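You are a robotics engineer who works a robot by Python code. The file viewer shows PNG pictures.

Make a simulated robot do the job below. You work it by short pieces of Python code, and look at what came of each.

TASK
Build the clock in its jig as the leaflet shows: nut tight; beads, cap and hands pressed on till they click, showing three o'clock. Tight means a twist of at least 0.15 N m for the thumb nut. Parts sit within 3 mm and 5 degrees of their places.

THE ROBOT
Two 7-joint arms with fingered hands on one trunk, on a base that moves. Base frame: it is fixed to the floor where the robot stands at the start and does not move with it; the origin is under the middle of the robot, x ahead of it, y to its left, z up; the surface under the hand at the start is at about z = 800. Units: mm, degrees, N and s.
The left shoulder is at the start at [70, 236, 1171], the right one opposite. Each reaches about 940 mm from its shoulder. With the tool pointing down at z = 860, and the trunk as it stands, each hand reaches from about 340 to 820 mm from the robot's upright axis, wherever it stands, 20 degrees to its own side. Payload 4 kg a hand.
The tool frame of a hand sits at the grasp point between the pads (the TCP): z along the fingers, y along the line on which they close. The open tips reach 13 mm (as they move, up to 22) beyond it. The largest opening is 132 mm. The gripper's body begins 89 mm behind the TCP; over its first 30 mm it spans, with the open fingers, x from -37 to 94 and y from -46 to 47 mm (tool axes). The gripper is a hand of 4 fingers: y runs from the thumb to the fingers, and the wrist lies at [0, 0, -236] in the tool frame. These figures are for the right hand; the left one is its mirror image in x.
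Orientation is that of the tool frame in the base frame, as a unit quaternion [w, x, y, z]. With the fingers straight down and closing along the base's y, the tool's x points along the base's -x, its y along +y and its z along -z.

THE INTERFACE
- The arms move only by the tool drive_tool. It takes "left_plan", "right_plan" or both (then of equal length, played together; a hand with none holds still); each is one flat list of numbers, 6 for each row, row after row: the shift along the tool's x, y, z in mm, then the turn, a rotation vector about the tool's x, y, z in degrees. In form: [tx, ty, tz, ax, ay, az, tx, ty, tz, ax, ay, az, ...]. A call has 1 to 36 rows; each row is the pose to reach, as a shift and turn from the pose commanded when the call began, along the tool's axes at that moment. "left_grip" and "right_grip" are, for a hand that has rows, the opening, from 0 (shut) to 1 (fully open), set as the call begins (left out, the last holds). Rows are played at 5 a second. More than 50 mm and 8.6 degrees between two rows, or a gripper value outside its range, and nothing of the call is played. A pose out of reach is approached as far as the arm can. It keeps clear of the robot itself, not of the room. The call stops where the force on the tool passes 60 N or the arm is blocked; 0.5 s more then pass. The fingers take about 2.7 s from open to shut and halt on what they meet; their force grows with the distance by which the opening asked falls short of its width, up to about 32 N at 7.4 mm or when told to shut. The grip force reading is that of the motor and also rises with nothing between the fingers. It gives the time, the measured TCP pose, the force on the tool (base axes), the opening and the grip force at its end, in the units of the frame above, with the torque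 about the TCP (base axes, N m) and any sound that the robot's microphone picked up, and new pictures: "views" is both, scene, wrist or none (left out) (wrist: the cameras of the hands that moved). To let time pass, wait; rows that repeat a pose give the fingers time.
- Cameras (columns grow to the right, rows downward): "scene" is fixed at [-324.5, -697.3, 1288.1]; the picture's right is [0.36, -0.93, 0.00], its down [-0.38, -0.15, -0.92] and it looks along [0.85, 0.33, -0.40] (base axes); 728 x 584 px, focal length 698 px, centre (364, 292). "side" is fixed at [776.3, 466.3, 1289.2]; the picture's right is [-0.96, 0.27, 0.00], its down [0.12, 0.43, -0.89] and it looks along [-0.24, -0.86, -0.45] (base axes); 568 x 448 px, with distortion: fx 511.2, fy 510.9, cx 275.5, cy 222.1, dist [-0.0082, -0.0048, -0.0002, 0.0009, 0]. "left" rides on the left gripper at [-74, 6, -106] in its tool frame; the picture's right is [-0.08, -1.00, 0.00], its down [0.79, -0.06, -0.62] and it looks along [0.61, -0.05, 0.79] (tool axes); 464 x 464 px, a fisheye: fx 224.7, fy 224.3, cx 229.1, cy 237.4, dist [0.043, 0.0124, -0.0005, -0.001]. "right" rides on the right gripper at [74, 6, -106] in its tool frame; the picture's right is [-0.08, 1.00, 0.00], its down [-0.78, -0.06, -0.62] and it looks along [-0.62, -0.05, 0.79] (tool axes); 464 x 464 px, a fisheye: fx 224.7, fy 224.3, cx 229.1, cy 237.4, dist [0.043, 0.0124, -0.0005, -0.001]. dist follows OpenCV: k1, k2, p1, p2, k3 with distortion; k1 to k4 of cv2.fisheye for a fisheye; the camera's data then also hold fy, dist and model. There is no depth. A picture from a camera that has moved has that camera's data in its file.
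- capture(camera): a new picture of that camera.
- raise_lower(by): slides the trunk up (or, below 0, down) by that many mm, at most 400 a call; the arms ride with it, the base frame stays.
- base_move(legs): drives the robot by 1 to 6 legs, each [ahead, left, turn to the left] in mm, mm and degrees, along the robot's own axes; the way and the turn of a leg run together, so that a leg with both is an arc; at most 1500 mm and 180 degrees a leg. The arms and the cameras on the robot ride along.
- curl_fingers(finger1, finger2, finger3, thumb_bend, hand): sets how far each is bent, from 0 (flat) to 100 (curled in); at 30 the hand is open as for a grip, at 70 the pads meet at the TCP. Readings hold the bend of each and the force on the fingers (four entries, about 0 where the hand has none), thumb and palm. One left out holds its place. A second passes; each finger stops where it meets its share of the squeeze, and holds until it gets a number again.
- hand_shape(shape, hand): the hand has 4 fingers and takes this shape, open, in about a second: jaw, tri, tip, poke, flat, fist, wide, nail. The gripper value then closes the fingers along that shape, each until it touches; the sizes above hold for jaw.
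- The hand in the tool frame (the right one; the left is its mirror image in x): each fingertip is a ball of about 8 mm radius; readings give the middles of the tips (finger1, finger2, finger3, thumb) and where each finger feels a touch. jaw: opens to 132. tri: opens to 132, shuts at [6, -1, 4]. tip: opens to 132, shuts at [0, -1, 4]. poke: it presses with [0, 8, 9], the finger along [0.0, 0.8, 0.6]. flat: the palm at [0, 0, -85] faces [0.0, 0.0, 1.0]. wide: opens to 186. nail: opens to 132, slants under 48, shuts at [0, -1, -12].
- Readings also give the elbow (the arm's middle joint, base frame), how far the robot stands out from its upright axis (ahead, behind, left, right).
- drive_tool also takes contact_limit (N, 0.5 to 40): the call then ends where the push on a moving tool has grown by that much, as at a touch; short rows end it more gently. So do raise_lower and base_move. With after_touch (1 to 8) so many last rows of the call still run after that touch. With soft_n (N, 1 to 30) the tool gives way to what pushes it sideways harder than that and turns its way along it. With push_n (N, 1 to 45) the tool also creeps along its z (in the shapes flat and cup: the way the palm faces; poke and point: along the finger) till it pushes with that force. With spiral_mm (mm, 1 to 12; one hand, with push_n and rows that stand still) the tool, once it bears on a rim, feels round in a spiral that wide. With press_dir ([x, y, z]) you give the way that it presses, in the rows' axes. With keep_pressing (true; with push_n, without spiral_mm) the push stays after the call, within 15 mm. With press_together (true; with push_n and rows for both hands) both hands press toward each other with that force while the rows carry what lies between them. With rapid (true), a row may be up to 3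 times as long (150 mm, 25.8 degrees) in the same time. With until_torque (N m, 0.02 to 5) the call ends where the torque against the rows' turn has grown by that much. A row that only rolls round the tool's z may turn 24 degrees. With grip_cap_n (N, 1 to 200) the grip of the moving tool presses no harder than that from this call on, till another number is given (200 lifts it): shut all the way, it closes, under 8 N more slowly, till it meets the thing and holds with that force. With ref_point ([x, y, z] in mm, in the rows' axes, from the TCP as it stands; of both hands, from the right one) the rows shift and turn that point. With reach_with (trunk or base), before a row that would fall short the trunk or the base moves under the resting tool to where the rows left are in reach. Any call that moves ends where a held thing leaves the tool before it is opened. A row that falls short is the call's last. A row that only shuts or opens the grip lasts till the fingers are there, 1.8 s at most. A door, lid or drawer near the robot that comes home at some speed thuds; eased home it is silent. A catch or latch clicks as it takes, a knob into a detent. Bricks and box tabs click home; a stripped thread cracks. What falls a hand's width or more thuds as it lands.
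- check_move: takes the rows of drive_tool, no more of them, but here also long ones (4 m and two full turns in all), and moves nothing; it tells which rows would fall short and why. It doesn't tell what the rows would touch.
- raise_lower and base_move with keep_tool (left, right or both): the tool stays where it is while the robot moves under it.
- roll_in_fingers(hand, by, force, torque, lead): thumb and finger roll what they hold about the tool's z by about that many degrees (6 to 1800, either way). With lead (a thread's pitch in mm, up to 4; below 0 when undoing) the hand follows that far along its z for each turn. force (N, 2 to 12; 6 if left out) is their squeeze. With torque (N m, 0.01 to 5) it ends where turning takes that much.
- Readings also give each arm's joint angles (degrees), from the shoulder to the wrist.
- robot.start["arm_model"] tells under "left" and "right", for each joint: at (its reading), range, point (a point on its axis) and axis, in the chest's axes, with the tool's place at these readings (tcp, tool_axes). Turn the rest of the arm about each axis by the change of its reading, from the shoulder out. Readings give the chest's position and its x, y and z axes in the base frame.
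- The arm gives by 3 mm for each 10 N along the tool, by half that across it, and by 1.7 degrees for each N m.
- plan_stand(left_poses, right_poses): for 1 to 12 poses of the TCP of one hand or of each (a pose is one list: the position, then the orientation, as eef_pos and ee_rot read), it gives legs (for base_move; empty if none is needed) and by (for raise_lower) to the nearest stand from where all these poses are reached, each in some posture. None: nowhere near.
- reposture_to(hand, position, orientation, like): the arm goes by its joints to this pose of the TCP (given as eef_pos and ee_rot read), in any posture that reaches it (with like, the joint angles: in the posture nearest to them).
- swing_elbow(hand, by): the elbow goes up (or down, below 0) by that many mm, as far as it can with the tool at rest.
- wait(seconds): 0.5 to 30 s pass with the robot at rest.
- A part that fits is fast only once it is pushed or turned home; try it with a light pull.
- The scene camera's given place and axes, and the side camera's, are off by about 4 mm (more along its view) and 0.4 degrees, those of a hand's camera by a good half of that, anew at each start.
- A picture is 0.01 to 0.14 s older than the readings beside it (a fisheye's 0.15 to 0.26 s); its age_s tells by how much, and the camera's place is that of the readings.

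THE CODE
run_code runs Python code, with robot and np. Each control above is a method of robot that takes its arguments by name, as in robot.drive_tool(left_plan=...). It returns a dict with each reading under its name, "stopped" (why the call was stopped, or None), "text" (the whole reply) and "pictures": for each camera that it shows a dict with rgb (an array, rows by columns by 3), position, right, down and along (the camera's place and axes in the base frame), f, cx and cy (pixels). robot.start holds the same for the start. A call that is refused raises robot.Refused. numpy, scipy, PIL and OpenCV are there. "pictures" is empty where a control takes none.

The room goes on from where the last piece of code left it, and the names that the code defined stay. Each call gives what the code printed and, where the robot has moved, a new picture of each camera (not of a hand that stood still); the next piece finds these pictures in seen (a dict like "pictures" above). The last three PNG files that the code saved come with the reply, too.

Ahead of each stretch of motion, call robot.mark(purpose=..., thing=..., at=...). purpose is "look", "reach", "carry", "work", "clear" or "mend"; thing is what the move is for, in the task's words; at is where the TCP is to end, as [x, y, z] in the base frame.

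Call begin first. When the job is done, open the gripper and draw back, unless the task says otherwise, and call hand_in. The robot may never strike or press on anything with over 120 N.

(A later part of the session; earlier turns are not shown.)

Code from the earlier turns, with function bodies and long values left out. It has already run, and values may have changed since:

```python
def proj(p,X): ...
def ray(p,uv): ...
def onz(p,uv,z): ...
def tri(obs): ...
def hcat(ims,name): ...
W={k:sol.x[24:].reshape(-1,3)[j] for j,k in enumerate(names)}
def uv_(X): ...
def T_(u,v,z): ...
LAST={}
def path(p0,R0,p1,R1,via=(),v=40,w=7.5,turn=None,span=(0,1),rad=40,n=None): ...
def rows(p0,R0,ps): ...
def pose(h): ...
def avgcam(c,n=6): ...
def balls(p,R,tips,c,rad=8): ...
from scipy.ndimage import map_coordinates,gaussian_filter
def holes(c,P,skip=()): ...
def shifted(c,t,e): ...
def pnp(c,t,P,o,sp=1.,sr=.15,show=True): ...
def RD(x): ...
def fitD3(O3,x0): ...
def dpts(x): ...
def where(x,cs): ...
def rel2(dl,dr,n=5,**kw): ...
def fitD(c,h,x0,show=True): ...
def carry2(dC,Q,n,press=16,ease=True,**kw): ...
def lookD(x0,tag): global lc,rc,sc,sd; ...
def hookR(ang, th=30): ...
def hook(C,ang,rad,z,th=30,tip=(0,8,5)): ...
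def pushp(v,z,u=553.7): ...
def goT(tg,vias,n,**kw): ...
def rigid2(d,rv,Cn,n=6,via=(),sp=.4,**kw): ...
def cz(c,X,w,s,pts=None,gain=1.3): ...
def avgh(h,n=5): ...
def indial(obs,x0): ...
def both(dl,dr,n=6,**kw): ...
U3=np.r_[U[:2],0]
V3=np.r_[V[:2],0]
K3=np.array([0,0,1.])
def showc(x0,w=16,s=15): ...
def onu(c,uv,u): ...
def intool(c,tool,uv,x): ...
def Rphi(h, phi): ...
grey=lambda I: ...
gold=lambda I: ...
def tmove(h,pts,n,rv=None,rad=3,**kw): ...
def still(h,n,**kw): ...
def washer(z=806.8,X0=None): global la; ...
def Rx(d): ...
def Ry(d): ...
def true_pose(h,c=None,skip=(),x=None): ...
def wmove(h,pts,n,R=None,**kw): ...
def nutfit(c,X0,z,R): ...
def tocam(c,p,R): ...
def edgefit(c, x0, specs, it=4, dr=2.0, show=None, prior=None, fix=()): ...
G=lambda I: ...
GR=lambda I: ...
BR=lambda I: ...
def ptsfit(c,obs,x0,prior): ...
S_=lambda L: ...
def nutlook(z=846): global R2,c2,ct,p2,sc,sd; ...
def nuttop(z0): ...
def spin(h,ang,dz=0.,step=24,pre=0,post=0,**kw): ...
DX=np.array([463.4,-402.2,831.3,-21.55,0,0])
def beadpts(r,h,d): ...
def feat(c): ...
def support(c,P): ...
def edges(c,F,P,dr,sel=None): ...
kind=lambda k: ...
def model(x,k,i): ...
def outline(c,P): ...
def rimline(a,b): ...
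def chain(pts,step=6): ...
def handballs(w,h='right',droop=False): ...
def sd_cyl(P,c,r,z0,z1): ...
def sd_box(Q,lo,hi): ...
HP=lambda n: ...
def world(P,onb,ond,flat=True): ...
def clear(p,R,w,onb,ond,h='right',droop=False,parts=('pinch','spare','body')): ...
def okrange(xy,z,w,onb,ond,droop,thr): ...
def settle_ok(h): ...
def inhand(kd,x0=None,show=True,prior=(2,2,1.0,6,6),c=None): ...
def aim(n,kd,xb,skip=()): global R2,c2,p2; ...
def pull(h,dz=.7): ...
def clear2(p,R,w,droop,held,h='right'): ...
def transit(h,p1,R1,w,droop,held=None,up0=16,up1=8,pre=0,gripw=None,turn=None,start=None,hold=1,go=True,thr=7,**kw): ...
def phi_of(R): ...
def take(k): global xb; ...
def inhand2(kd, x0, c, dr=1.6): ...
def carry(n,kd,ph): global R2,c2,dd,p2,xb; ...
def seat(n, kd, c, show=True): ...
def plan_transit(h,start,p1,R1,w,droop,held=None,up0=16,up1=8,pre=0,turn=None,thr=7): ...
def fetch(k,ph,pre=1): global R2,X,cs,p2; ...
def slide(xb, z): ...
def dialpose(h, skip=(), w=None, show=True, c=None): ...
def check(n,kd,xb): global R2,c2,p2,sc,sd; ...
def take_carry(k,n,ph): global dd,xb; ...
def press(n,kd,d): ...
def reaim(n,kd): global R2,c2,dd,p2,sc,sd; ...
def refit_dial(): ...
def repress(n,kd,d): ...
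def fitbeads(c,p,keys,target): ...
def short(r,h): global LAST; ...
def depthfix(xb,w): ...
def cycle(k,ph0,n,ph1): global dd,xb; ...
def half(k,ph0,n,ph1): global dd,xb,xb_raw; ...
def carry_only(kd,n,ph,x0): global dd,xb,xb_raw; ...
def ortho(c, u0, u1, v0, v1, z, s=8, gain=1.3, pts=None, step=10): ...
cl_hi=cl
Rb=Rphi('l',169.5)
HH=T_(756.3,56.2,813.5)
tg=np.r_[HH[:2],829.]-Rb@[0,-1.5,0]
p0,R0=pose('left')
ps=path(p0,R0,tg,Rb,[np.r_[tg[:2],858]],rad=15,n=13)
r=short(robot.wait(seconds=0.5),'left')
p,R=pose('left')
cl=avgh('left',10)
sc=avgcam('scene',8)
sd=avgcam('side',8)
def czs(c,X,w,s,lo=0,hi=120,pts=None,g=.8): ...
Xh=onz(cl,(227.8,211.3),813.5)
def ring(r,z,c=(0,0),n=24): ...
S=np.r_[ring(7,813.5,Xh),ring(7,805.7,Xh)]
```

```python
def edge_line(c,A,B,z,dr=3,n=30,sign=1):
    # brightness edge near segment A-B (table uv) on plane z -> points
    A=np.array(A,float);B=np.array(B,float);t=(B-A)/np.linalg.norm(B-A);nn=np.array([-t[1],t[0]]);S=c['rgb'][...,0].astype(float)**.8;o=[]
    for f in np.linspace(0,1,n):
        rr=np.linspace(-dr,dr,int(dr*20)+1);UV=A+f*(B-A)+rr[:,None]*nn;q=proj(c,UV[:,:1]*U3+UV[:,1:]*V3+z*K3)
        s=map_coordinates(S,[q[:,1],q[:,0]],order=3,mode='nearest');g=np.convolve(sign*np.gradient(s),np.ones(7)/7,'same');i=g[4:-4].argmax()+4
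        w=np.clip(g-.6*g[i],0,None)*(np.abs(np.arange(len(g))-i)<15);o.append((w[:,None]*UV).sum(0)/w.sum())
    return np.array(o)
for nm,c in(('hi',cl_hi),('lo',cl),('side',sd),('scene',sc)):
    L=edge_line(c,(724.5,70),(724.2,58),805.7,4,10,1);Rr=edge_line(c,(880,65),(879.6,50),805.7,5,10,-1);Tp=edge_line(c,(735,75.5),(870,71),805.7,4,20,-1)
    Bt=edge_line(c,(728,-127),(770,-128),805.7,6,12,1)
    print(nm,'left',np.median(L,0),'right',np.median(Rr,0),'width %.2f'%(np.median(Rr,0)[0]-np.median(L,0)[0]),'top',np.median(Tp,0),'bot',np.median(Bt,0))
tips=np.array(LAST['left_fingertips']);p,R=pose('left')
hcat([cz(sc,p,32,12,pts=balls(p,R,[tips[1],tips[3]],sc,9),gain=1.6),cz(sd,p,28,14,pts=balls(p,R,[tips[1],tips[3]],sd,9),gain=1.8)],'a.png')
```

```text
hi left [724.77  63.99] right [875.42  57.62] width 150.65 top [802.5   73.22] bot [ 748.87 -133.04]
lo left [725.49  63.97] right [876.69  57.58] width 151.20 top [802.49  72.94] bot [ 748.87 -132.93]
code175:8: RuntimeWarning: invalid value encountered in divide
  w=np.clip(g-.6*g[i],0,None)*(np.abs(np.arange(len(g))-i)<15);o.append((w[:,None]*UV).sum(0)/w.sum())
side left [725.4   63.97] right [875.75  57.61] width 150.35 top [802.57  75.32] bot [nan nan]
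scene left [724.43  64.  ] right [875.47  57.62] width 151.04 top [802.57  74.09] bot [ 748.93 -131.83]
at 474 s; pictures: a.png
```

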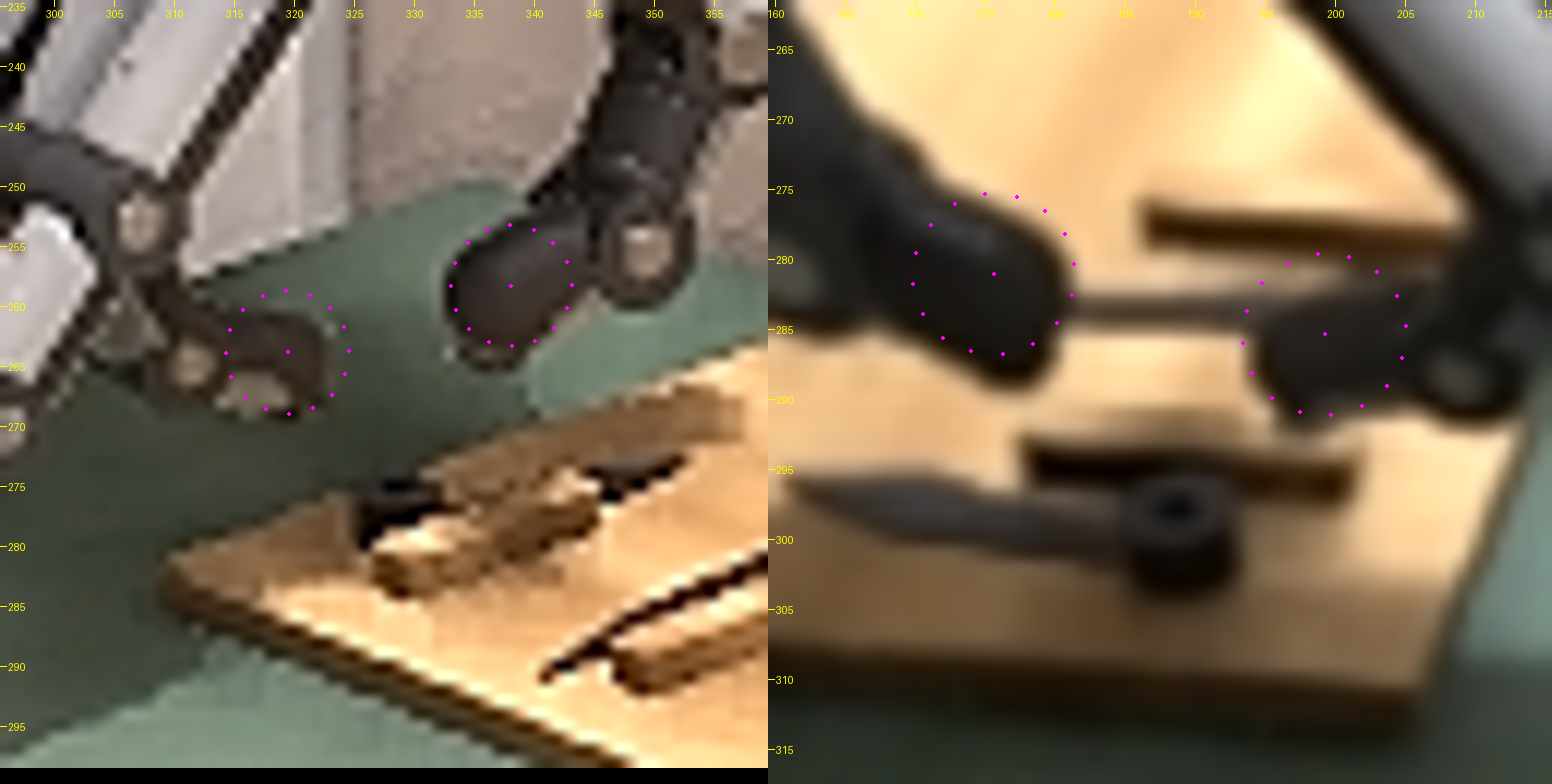

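```python
p,R=pose('left');ct=tocam(cl,p,R)
def ontool(ct,uv,z):
    d=ray(ct,uv);return ct['position']+d*(z-ct['position'][2])/d[2]
zt=829.4-813.6;hub=ontool(ct,(228.2,211.3),zt);tip=ontool(ct,(304,213),zt+6.8);print(hub,tip,np.degrees(np.arctan2(*(tip-hub)[[1,0]])),np.linalg.norm((tip-hub)[:2]))
hcat([cz(cl,T_(800,47,807),20,15,pts=[p+R@tip],gain=1.5)],'a.png')
d=hub-np.array([0.4,-1.5,-4.5]);print(d)
assert np.hypot(*d[:2])<5
r=tmove('left',[d*[1,1,.3],d],5,contact_limit=3)
assert not r['stopped']
r=still('left',2,grip=0,grip_cap_n=9)
if r['left_finger forces'][1]<5:r=short(robot.wait(seconds=0.5),'left');print(r['left_fingertips'],r['left_touch'])
cl=avgh('left',5);p,R=pose('left');hcat([czs(cl,p+R@[0,-10,0],50,8,hi=130)],'b.png')
```

```text
[ 1.97 -0.85 15.8 ] [  2.74 -53.53  22.6 ] -89.16056995591337 52.68094020840873
[ 1.57  0.65 20.3 ]
t 475.0 stopped None ["left joints allow a turn about the tool's z of: [140.0, -230.0]"]
  left [ 724.6 -219.2  810.5] psi 238.1 z [-0.001, 0.002, -1.0] F [1.0, -0.4, 0.0] M [0.0, 0.01, -0.02] w 22.2 gf 0.1 ff [0.0, 0.0, 0.1, 0.0, 0.1, 0.0]
   tips [[-22.5, 102.1, -10.4], [0.9, 19.3, -10.7], [23.5, 100.7, -10.6], [0.4, -20.8, -12.0]] None
t 476.7 stopped None ["left joints allow a turn about the tool's z of: [140.0, -230.0]"]
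  left [ 725.1 -219.4  810.4] psi 238.3 z [0.002, 0.001, -1.0] F [0.8, -0.5, 1.7] M [0.01, 0.03, 0.0] w 7.8 gf 9.2 ff [0.0, 6.3, 0.1, 0.0, 6.6, 0.1]
   tips [[-22.5, 91.3, -2.5], [0.1, 10.5, -11.1], [22.5, 92.6, -3.7], [0.0, -14.7, -12.7]] [None, [-2.2, 5.0, -5.2], None, [-1.0, -8.8, -4.5]]
at 477 s; pictures: scene, left, side, a.png, b.png
```

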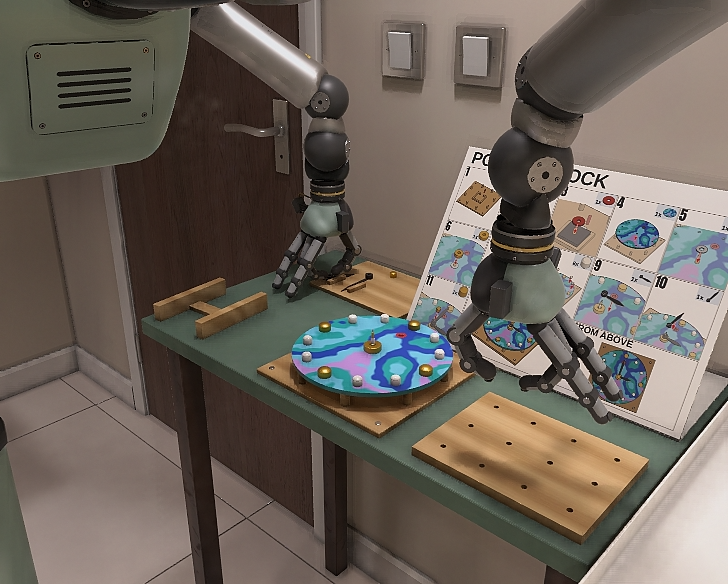

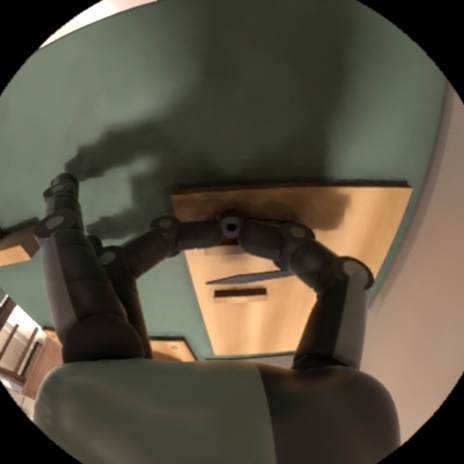

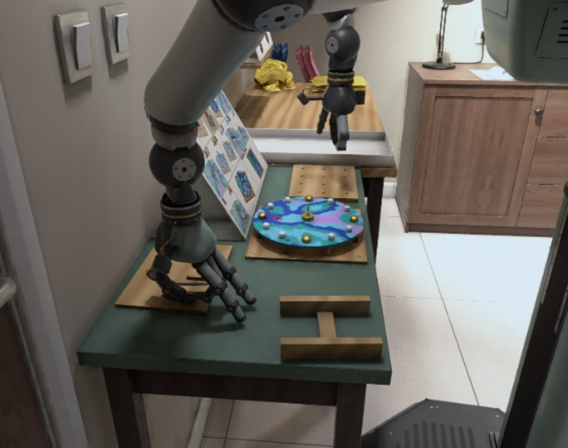

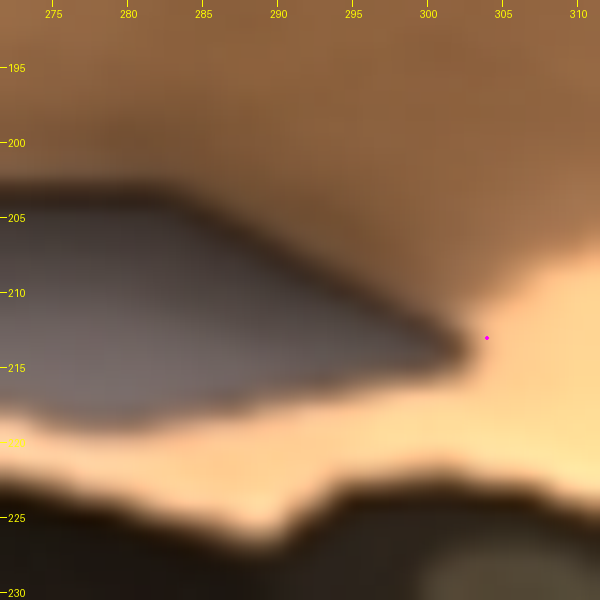

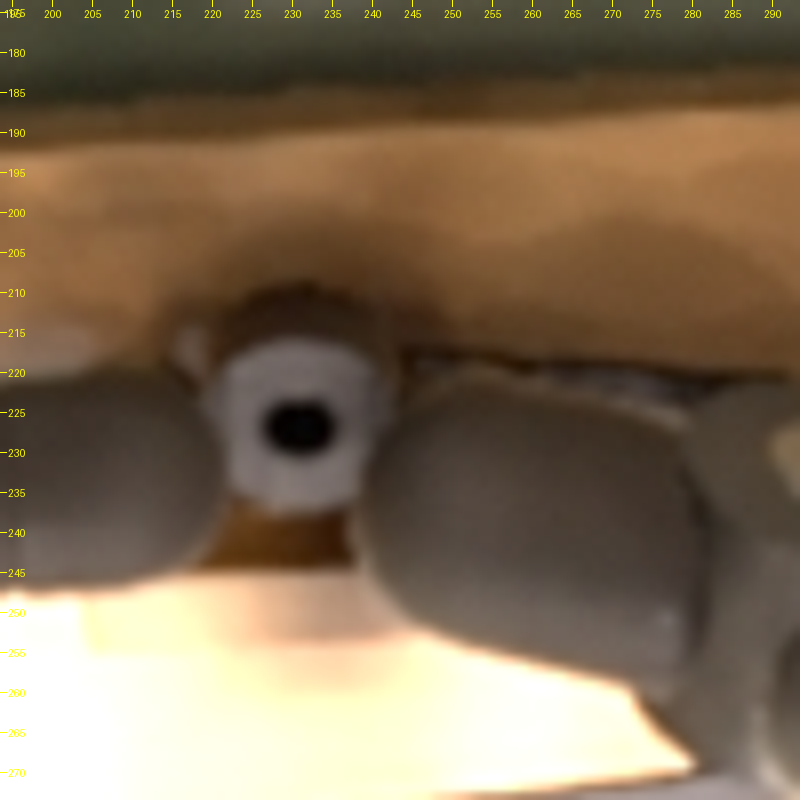

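```python
cl=avgh('left',8);p,R=pose('left');ct=tocam(cl,p,R)
def darkspot(c,uv,r=6):
    g=c['rgb'].astype(float).mean(2);uv=np.array(uv,float)
    for it in range(4):
        s=np.arange(-r,r+.01,.25);xx,yy=np.meshgrid(s,s);I=map_coordinates(g,[uv[1]+yy,uv[0]+xx],order=3);rr=np.hypot(xx,yy)
        hi=np.percentile(I[(rr>r-1)&(rr<=r)],30);lo=np.percentile(I[rr<r-1],5);w=np.clip((hi-(hi-lo)*.15-I)/((hi-lo)*.7),0,1)*(rr<=r)
        uv=uv+[(w*xx).sum()/w.sum(),(w*yy).sum()/w.sum()]
    return uv,np.sqrt(w.sum()/16/np.pi)
u,rad=darkspot(cl,(230.8,226.7),6.5);print(u,rad,p)
for z in(-5.5,-4.5,-3.5):print(z,ontool(ct,u,z))
L=edge_line(cl,(724.5,70),(724.2,58),805.7,4,10,1);Rr=edge_line(cl,(880,65),(879.6,50),805.7,5,10,-1);print(np.median(L,0),np.median(Rr,0))
print(uv_(onz(cl,u,813.6)))
print(np.degrees(np.arctan2(*(ontool(tocam(cl,p,R),(303.3,214),22.6)-hub)[[1,0]])))
sd=avgcam('side',8);sc=avgcam('scene',8)
hcat([cz(sd,p,32,12,gain=2.2),cz(sc,p,32,12,gain=2)],'a.png')
```

```text
[231.21 226.91] 4.135656116821978 [ 725.27 -219.08  809.86]
-5.5 [-1.16 -2.32 -5.5 ]
-4.5 [-0.45 -2.39 -4.5 ]
-3.5 [ 0.26 -2.46 -3.5 ]
[725.39  63.98] [876.54  57.59]
[757.85  56.88 813.6 ]
-88.2207738694133
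at 477 s; pictures: a.png
```

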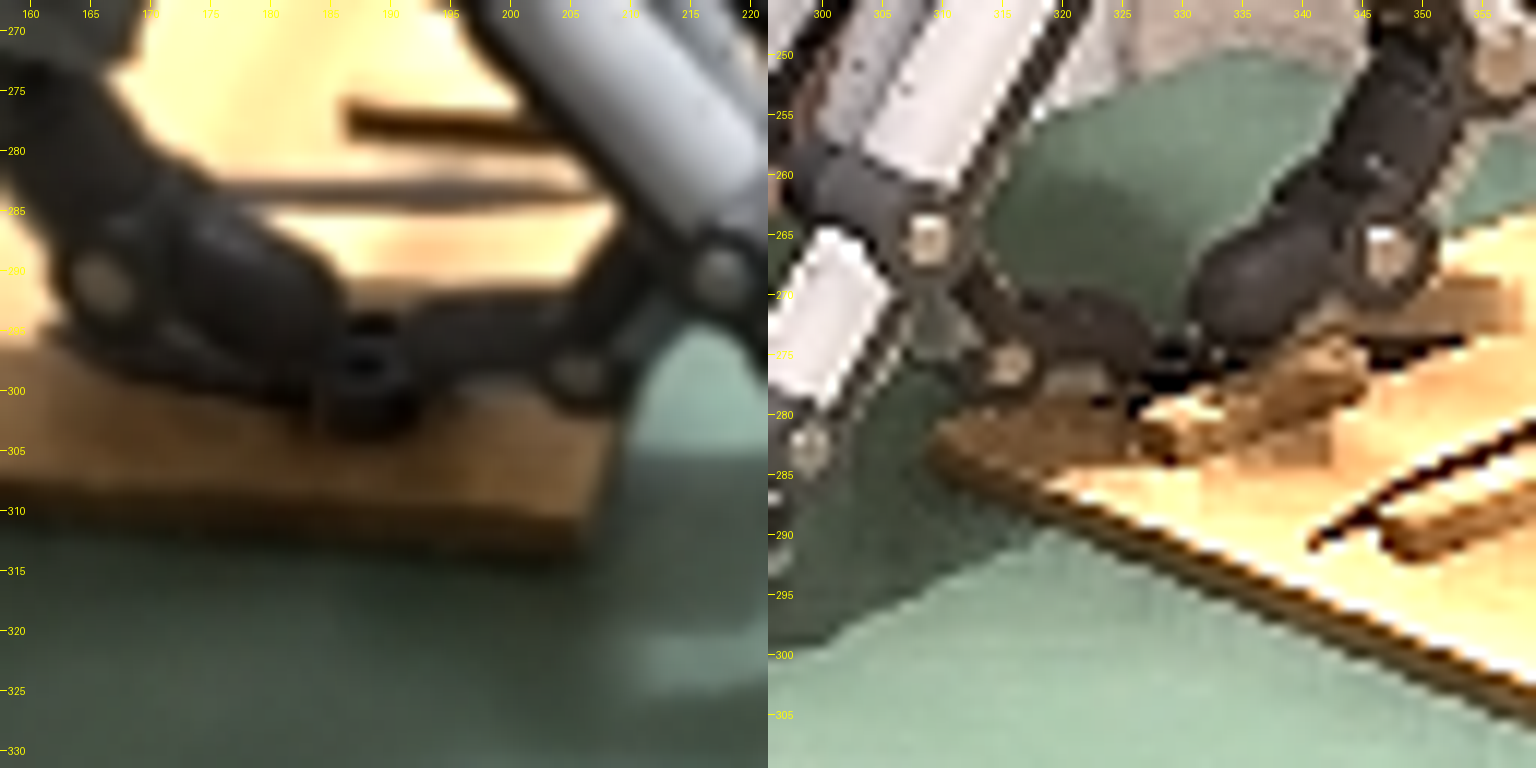

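```python
xh=np.array([-.3,-2.4,-4.2]);Rb=Rphi('l',92.5);tg=np.r_[DX[:2],881.]-Rb@(xh*[1,1,0])
held=np.array([[xh[0],xh[1]-s,3,5] for s in np.arange(0,56,6)])
p0,R0=pose('left')
via=[np.r_[p0[:2],892],np.r_[tg[:2],892]]
L=83+np.linalg.norm(tg[:2]-p0[:2])+11
ps=path(p0,R0,tg,Rb,via,8,3,span=(22/L,.97),rad=45)
print(min(clear2(p,R,16,True,held,'left') for p,R in ps[4:]),[clear2(p,R,16,True,held,'left') for p,R in ps[-8:]])
for p,R in ps[:14]:print(uv_(p).round(1),round(phi_of(R),1),end=' | ')
ps=path(p0,R0,tg,Rb,via,30,7,span=(22/L,.97),rad=45);A={'left_plan':rows(p0,R0,ps)};print(len(ps),robot.check_move(**A)['text'])
```

```text
(8.5, 'shaft') [(30.912293710319013, 'shaft'), (26.49186749692648, 'shaft'), (22.85951793460358, 'shaft'), (20.031274003623075, 'shaft'), (17.85067958094593, 'shaft'), (15.459329252015095, 'shaft'), (11.133850236358512, 'shaft'), (8.5, 'shaft')]
[755.5  57.4 813. ] 169.3 | [755.5  57.4 819.3] 169.3 | [755.5  57.4 827.2] 169.3 | [755.5  57.4 835.1] 168.3 | [755.5  57.4 843. ] 166.6 | [755.4  57.3 850.9] 164.9 | [754.9  56.6 858.8] 163.2 | [753.9  55.1 866.5] 161.5 | [752.1  52.5 873.7] 159.8 | [749.4  48.6 880. ] 158.1 | [746.   43.6 885. ] 156.4 | [742.1  37.8 888.6] 154.7 | [737.8  31.5 890.7] 153.0 | [733.4  25.  891.7] 151.3 | 15 every row is in reach
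left fingertips at the last pose, as now bent (base frame): [[513.0, -322.0, 883.0], [466.0, -391.0, 891.0], [470.0, -305.0, 884.0], [458.0, -415.0, 893.0]]
at 477 s; pictures: scene, side
```

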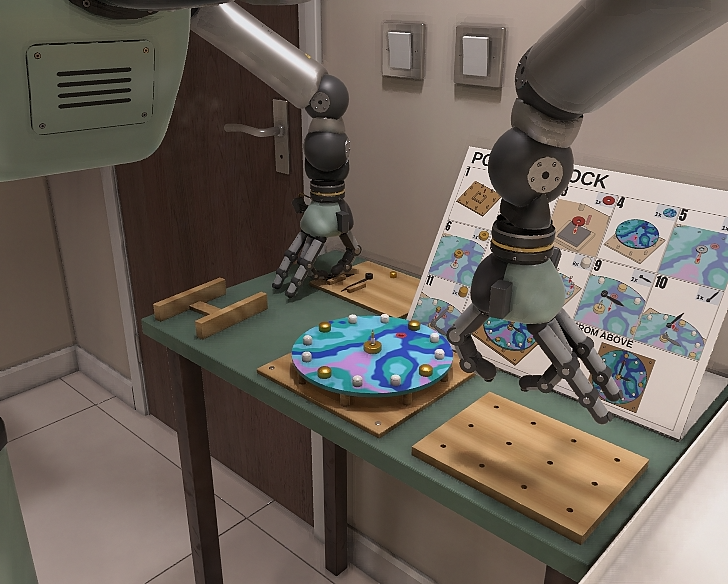

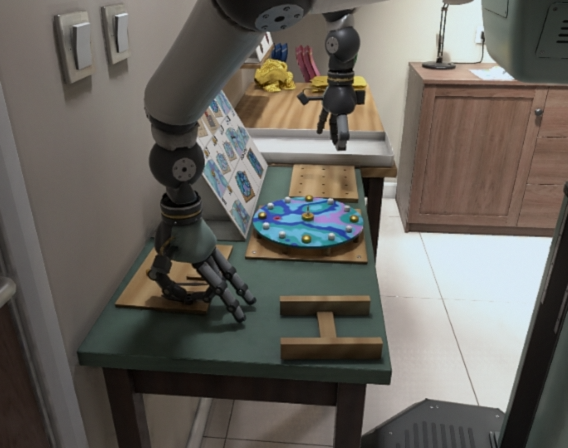

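```python
robot.mark(purpose='carry',thing='hour hand',at=np.r_[tg[:2],845.].round(1).tolist())
r=short(robot.drive_tool(**A),'left');r=short(robot.wait(seconds=0.5),'left');print(r['left_fingertips'],r['left_touch'])
c2,p2,R2,cl=dialpose('left');print(p2,pose('left')[0],phi_of(R2))
sc=avgcam('scene',8);sd=avgcam('side',8);ct=tocam(c2,p2,R2)
u,rad=darkspot(cl,(231,227),6.5);print(u,rad,ontool(ct,u,-4.2))
AX=np.c_[np.full(8,DX[0]),np.full(8,DX[1]),[831.3,836,841,845,850,855,860,864.3]]
hcat([cz(c2,np.r_[DX[:2],865],45,8,gain=2,pts=AX),cz(sc,np.r_[DX[:2],865],26,14,gain=1.8,pts=AX),cz(sd,np.r_[DX[:2],865],20,16,gain=2,pts=AX)],'a.png')
```

```text
t 480.2 stop None [] [ 463.6 -402.7  879.7] F [0.4, -0.1, -0.1] w 6.7 [0.1, 6.9, 0.1, 0.0, 7.0, 0.1] q [93.5, -4.6, -120.1, 96.8, -59.3, -0.3, -70.7]
  t 480.7 stop None [] [ 463.4 -403.1  879.2] F [0.0, 0.2, 0.5] w 6.7 [0.1, 6.8, 0.0, 0.0, 6.9, 0.0] q [93.5, -4.6, -120.1, 96.8, -59.2, -0.4, -70.7]
[[-23.2, 78.6, 3.2], [0.1, 10.5, -11.1], [22.8, 87.2, 0.2], [0.0, -14.7, -12.7]] [None, [-1.5, 5.7, -4.0], None, [-1.3, -8.9, -3.7]]
  dialpose [ 0.38  1.42 -0.95 -0.02  0.18  0.11] {} {3: [0.1, -0.2], 6: [-0.2, -0.2], 9: [-1.3, 0.4], 12: [-0.1, 0.0], 11: [0.0, -0.0], 10: [0.1, 0.2], 5: [-0.2, -0.4], 2: [0.1, -0.2], 1: [0.3, 0.1]}
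[ 463.61 -402.12  878.73] [ 463.23 -403.53  879.68] 92.95600956779089
[230.93 227.05] 3.762964817575407 [-0.12 -2.27 -4.2 ]
at 481 s; pictures: scene, left, side
```

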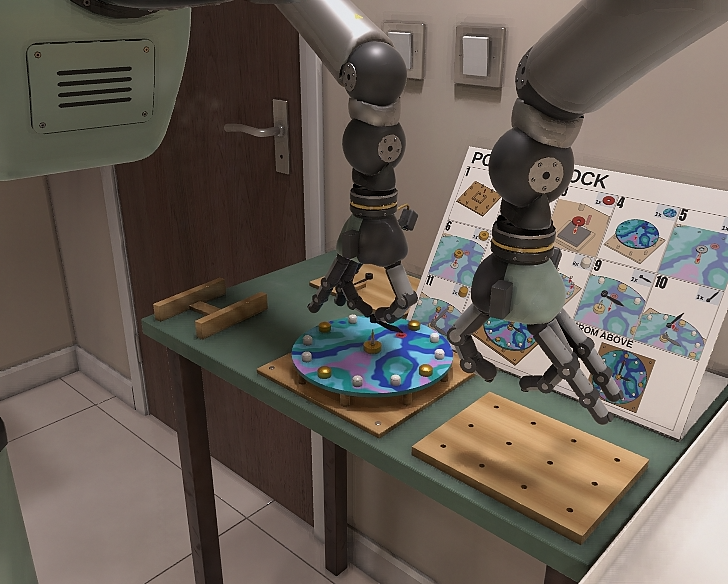

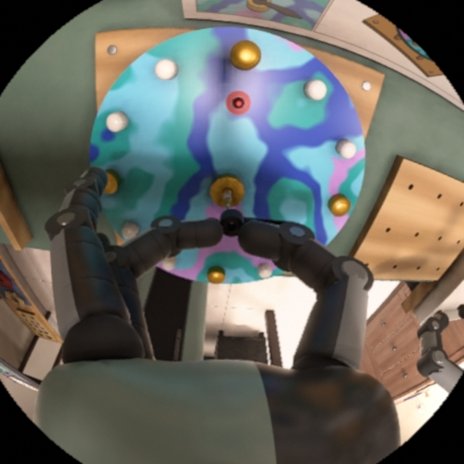

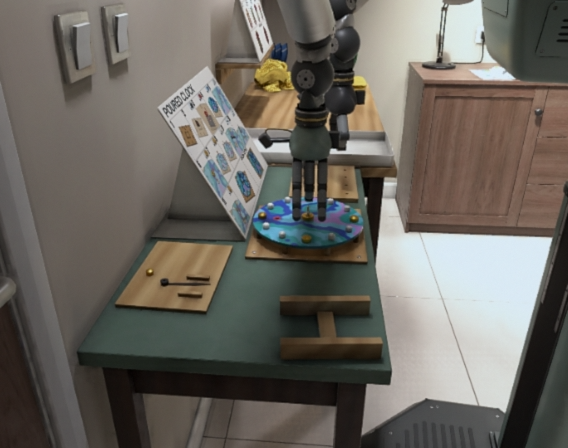

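```python
HUB=p2+R2@ontool(ct,u,-4.2);print(HUB,DX[:3]-HUB)
S=np.r_[ring(7.2,HUB[2],HUB),ring(7.2,HUB[2]-8,HUB)]
hcat([cz(c2,np.r_[DX[:2],865],36,10,gain=2,pts=AX),cz(sc,np.r_[DX[:2],865],26,14,gain=1.8,pts=np.r_[AX,S])],'d.png')
hcat([czs(c2,HUB+R2@[0,-15,0],45,10,hi=90),cz(sd,np.r_[DX[:2],865],20,16,gain=2,pts=AX)],'e.png')
```

```text
[ 463.03 -404.29  882.94] [  0.3    2.53 -51.64]
at 481 s; pictures: d.png, e.png
```

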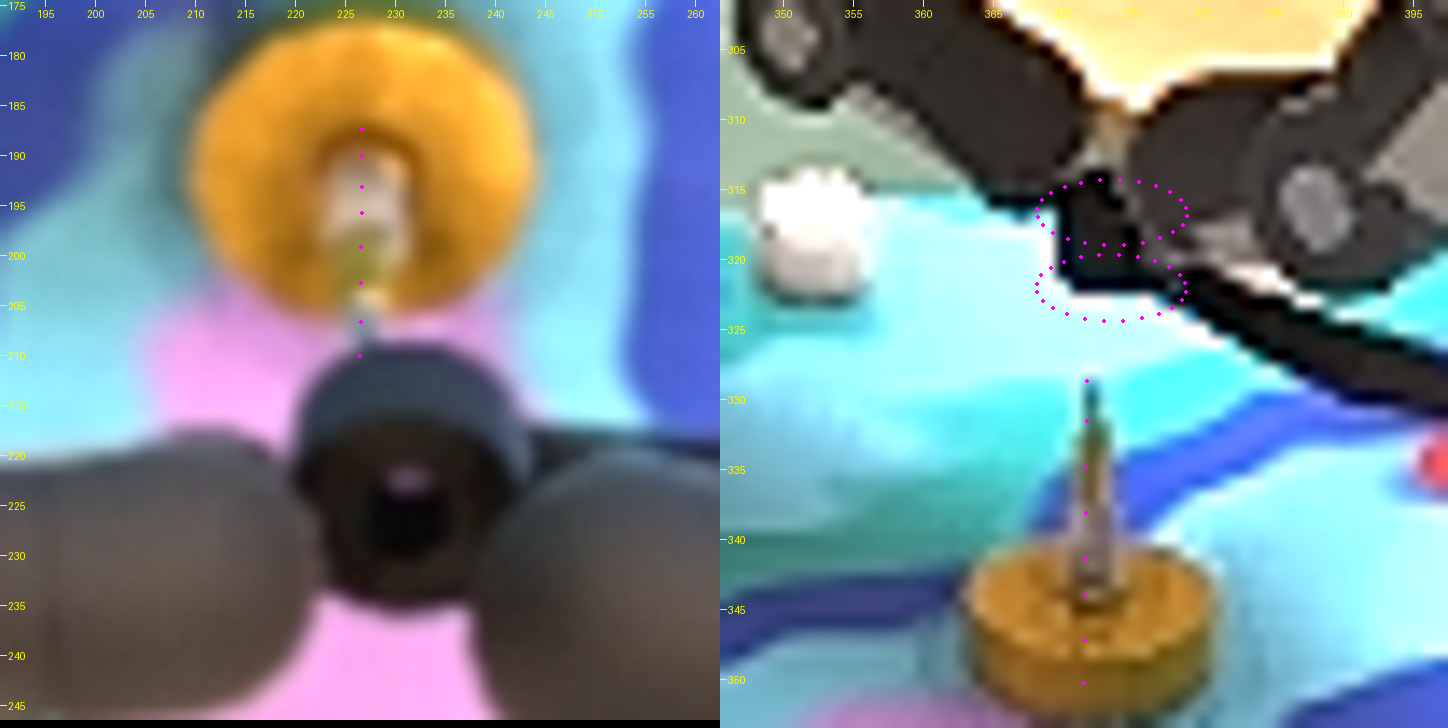

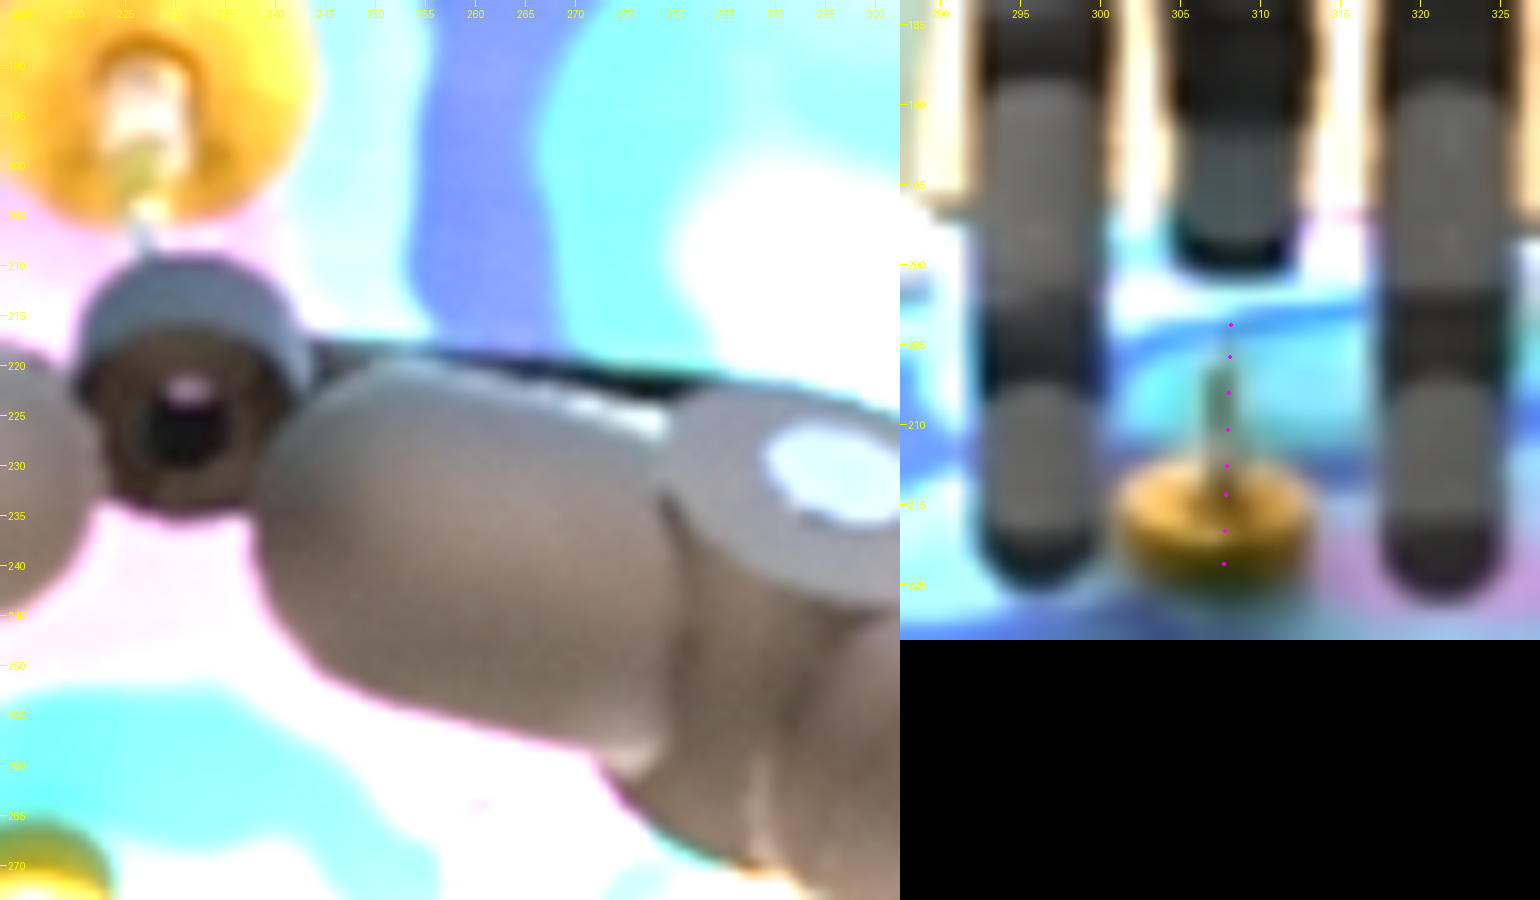

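```python
robot.mark(purpose='carry',thing='hour hand',at=np.r_[tg[:2],845.].round(1).tolist())
d=-.4*U3+2.4*V3-9.*K3
r=wmove('left',[d*[1,1,.4],d],4,R=R2,rad=2,contact_limit=2);r=short(robot.wait(seconds=0.5),'left')
def lookhub(zt,uv0,rb,hh=8,ro=7):
    global c2,p2,R2,cl,sc,sd,ct,HUB
    c2,p2,R2,cl=dialpose('left',c=avgh('left',6));print(p2,pose('left')[0],LAST['left_eef_pos'],phi_of(R2))
    sc=avgcam('scene',10);sd=avgcam('side',10);ct=tocam(c2,p2,R2)
    xh=ontool(ct,uv0,zt);HUB=p2+R2@xh;print('hub',xh,HUB,'to shaft uv',uv_(DX[:3]-HUB))
    S=np.r_[ring(ro,HUB[2],HUB),ring(ro,HUB[2]-hh,HUB),ring(rb,HUB[2],HUB,12)];C=np.r_[DX[:2],HUB[2]-8]
    hcat([czs(c2,HUB-[0,0,8],28,12,hi=200,g=.6,pts=np.r_[AX,S]),czs(sc,C,20,17,hi=255,g=.8,pts=np.r_[AX,S]),czs(sd,C,14,20,hi=200,g=.8,pts=AX)],'d.png')
    hcat([czs(c2,HUB-[0,0,8],28,12,hi=200,g=.6),czs(sc,C,20,17,hi=255,g=.8),czs(sd,C,14,20,hi=200,g=.8)],'e.png')
lookhub(-3.5,(231,226.1),2.8)
```

```text
t 481.8 stopped None ["left joints allow a turn about the tool's z of: [110.0, -250.0]"]
  left [ 463.4 -398.2  872. ] psi 161.7 z [-0.0, -0.002, -1.0] F [-0.8, -0.1, -0.6] M [0.0, 0.02, 0.03] w 6.7 gf 9.3 ff [0.1, 6.9, 0.0, 0.0, 6.9, 0.0]
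   tips [[-23.2, 78.6, 3.2], [0.1, 10.5, -11.1], [22.8, 87.2, 0.2], [0.0, -14.7, -12.7]] [None, [-1.5, 4.3, -3.8], None, [-1.1, -8.5, -4.5]]
  t 482.3 stop None [] [ 463.4 -398.2  872.1] F [-0.3, -0.6, 0.7] w 6.7 [0.0, 7.0, 0.0, 0.0, 6.8, 0.1] q [92.6, -4.4, -120.9, 96.8, -58.6, -1.3, -70.9]
  dialpose [-0.55 -0.74 -1.42 -0.07  0.25  0.29] {} {3: [0.1, -0.3], 6: [-0.1, -0.3], 9: [-0.4, 0.2], 12: [0.0, -0.0], 11: [0.1, 0.0], 10: [0.1, 0.3], 7: [-0.5, 0.2], 5: [-0.1, -0.2], 2: [0.0, -0.2], 1: [0.3, 0.0]}
[ 463.11 -398.13  870.04] [ 463.66 -397.39  871.46] [463.4, -398.2, 872.1] 93.0182355789459
hub [-0.28 -2.3  -3.5 ] [ 462.67 -400.38  873.55] to shaft uv [  1.11  -1.05 -42.25]
at 482 s; pictures: scene, left, side, d.png, e.png
```

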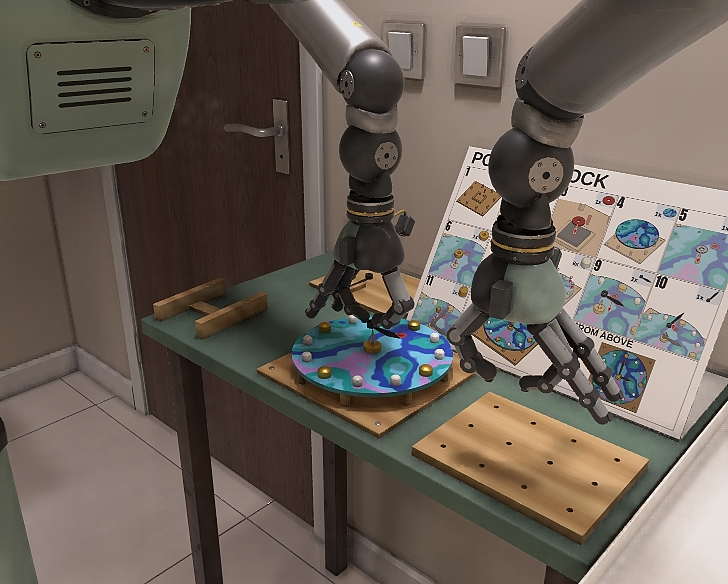

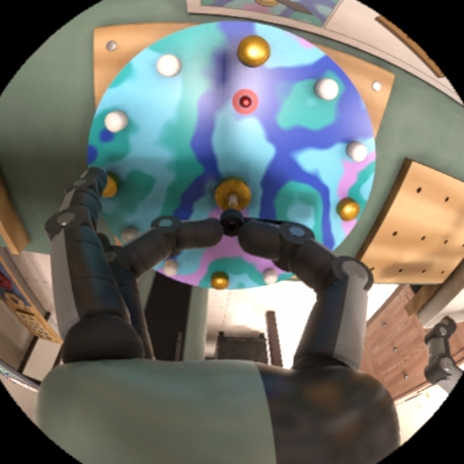

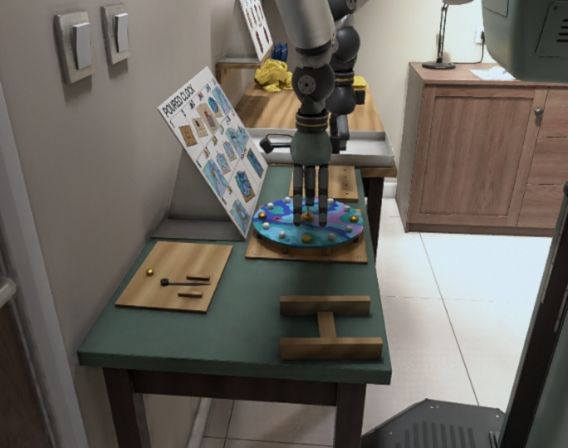

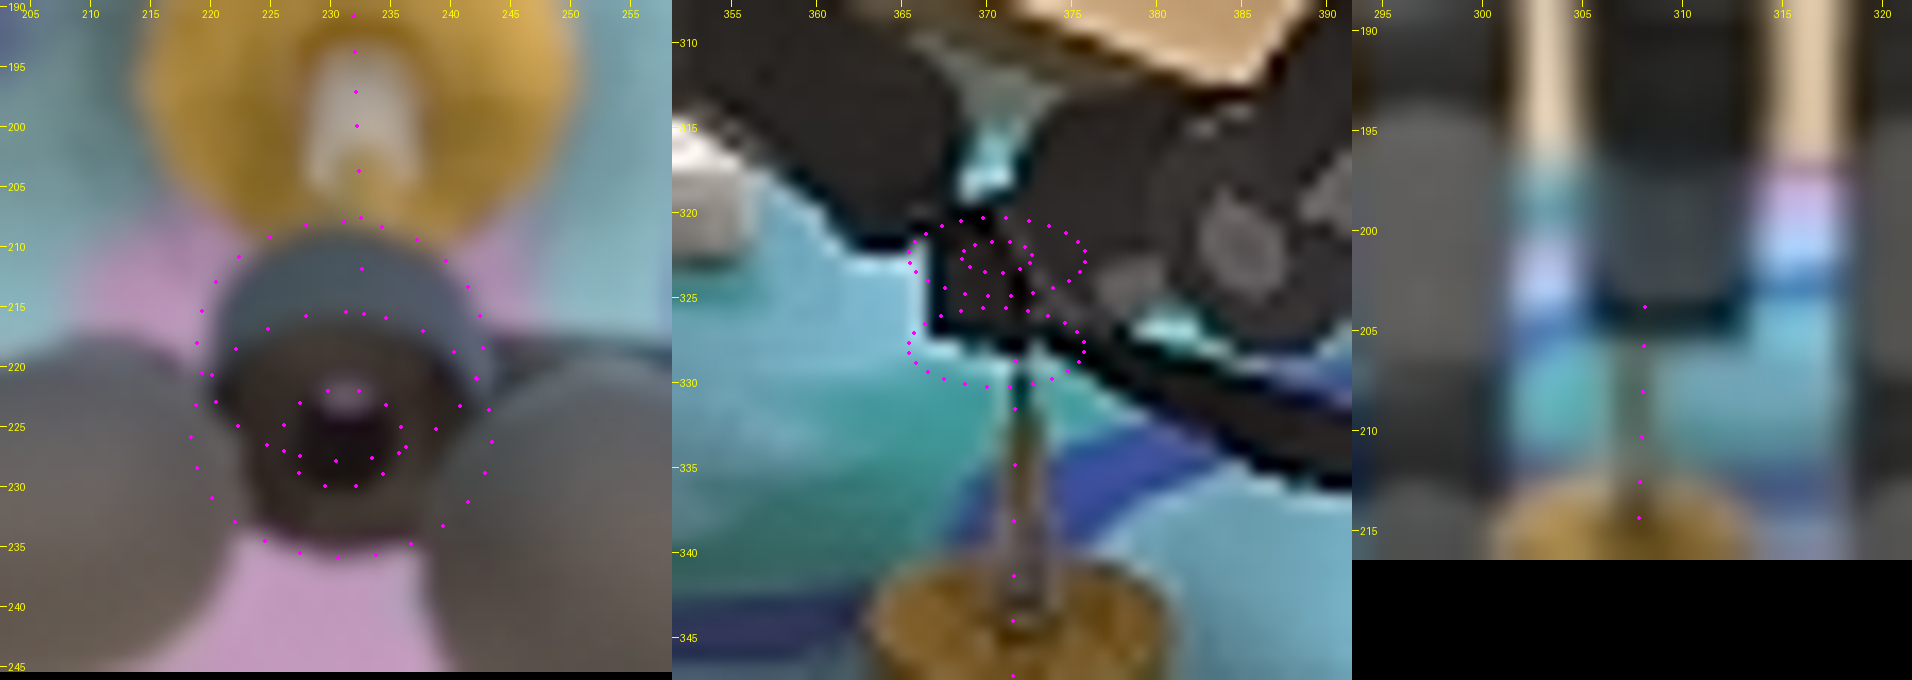

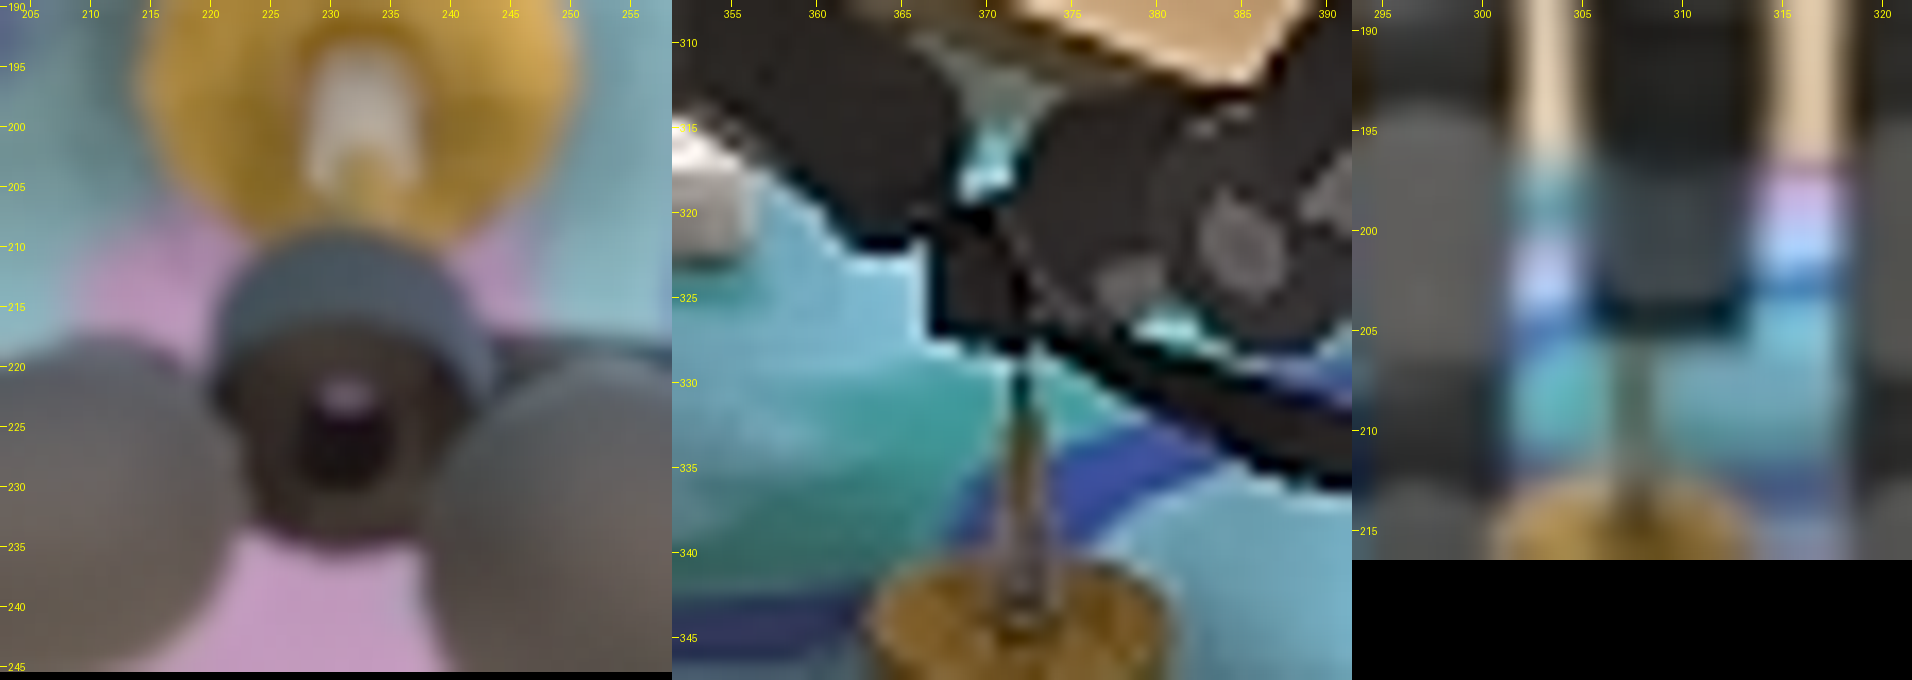

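```python
robot.mark(purpose='work',thing='hour hand',at=np.r_[tg[:2],845.].round(1).tolist())
d=.8*U3-1.15*V3
r=wmove('left',[d+[0,0,-.6],d+[0,0,-27.]],18,R=R2,rad=.6,contact_limit=2.5);r=short(robot.wait(seconds=0.5),'left');print(r['left_mean force'])
lookhub(-3.5,(231,226.1),2.8,7,6.5)
```

```text
t 486.4 stopped stopped in row 18 (left hand): the force on the tool changed by as much as was asked; the commanded pose now lies on the row's line, as far along as the tool got ["left joints allow a turn about the tool's z of: [110.0, -250.0]", 'heard: snap', "stopped in row 18 (left hand): the force on the tool changed by as much as was asked; the commanded pose now lies on the row's line, as far along as the tool got"]
  left [ 463.  -399.5  846.2] psi 161.7 z [-0.0, -0.002, -1.0] F [0.5, 1.1, 1.0] M [0.01, 0.02, -0.03] w 7.1 gf 5.2 ff [0.0, 4.8, 0.1, 0.0, 4.3, 0.1]
   tips [[-23.0, 81.1, 1.0], [0.1, 10.5, -11.1], [22.8, 86.1, 0.2], [0.0, -14.7, -12.7]] [None, [-1.9, 4.5, -4.8], None, [-0.3, -9.3, -4.4]]
  t 486.9 stop None [] [ 463.  -399.6  846.2] F [0.4, 0.2, 0.0] w 7.1 [0.1, 4.8, 0.1, 0.0, 4.1, 0.1] q [89.8, -5.5, -122.8, 93.6, -57.1, -2.6, -72.6]
[-0.11, 0.57, -0.16]
  dialpose [ 0.1   1.08 -0.66 -0.02  0.03  0.23] {} {3: [0.1, -0.2], 6: [-0.2, -0.1], 12: [-0.1, 0.0], 11: [0.0, -0.0], 10: [0.1, 0.3], 7: [-0.3, 0.2], 5: [-0.1, -0.0], 2: [0.1, -0.1], 1: [0.2, -0.0]}
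[ 463.17 -399.83  845.49] [ 463.07 -400.91  846.14] [463.0, -399.6, 846.2] 93.08095184061636
hub [-0.28 -2.3  -3.5 ] [ 462.74 -402.08  849.  ] to shaft uv [  0.43   0.51 -17.7 ]
at 487 s; pictures: scene, left, side, d.png, e.png
```

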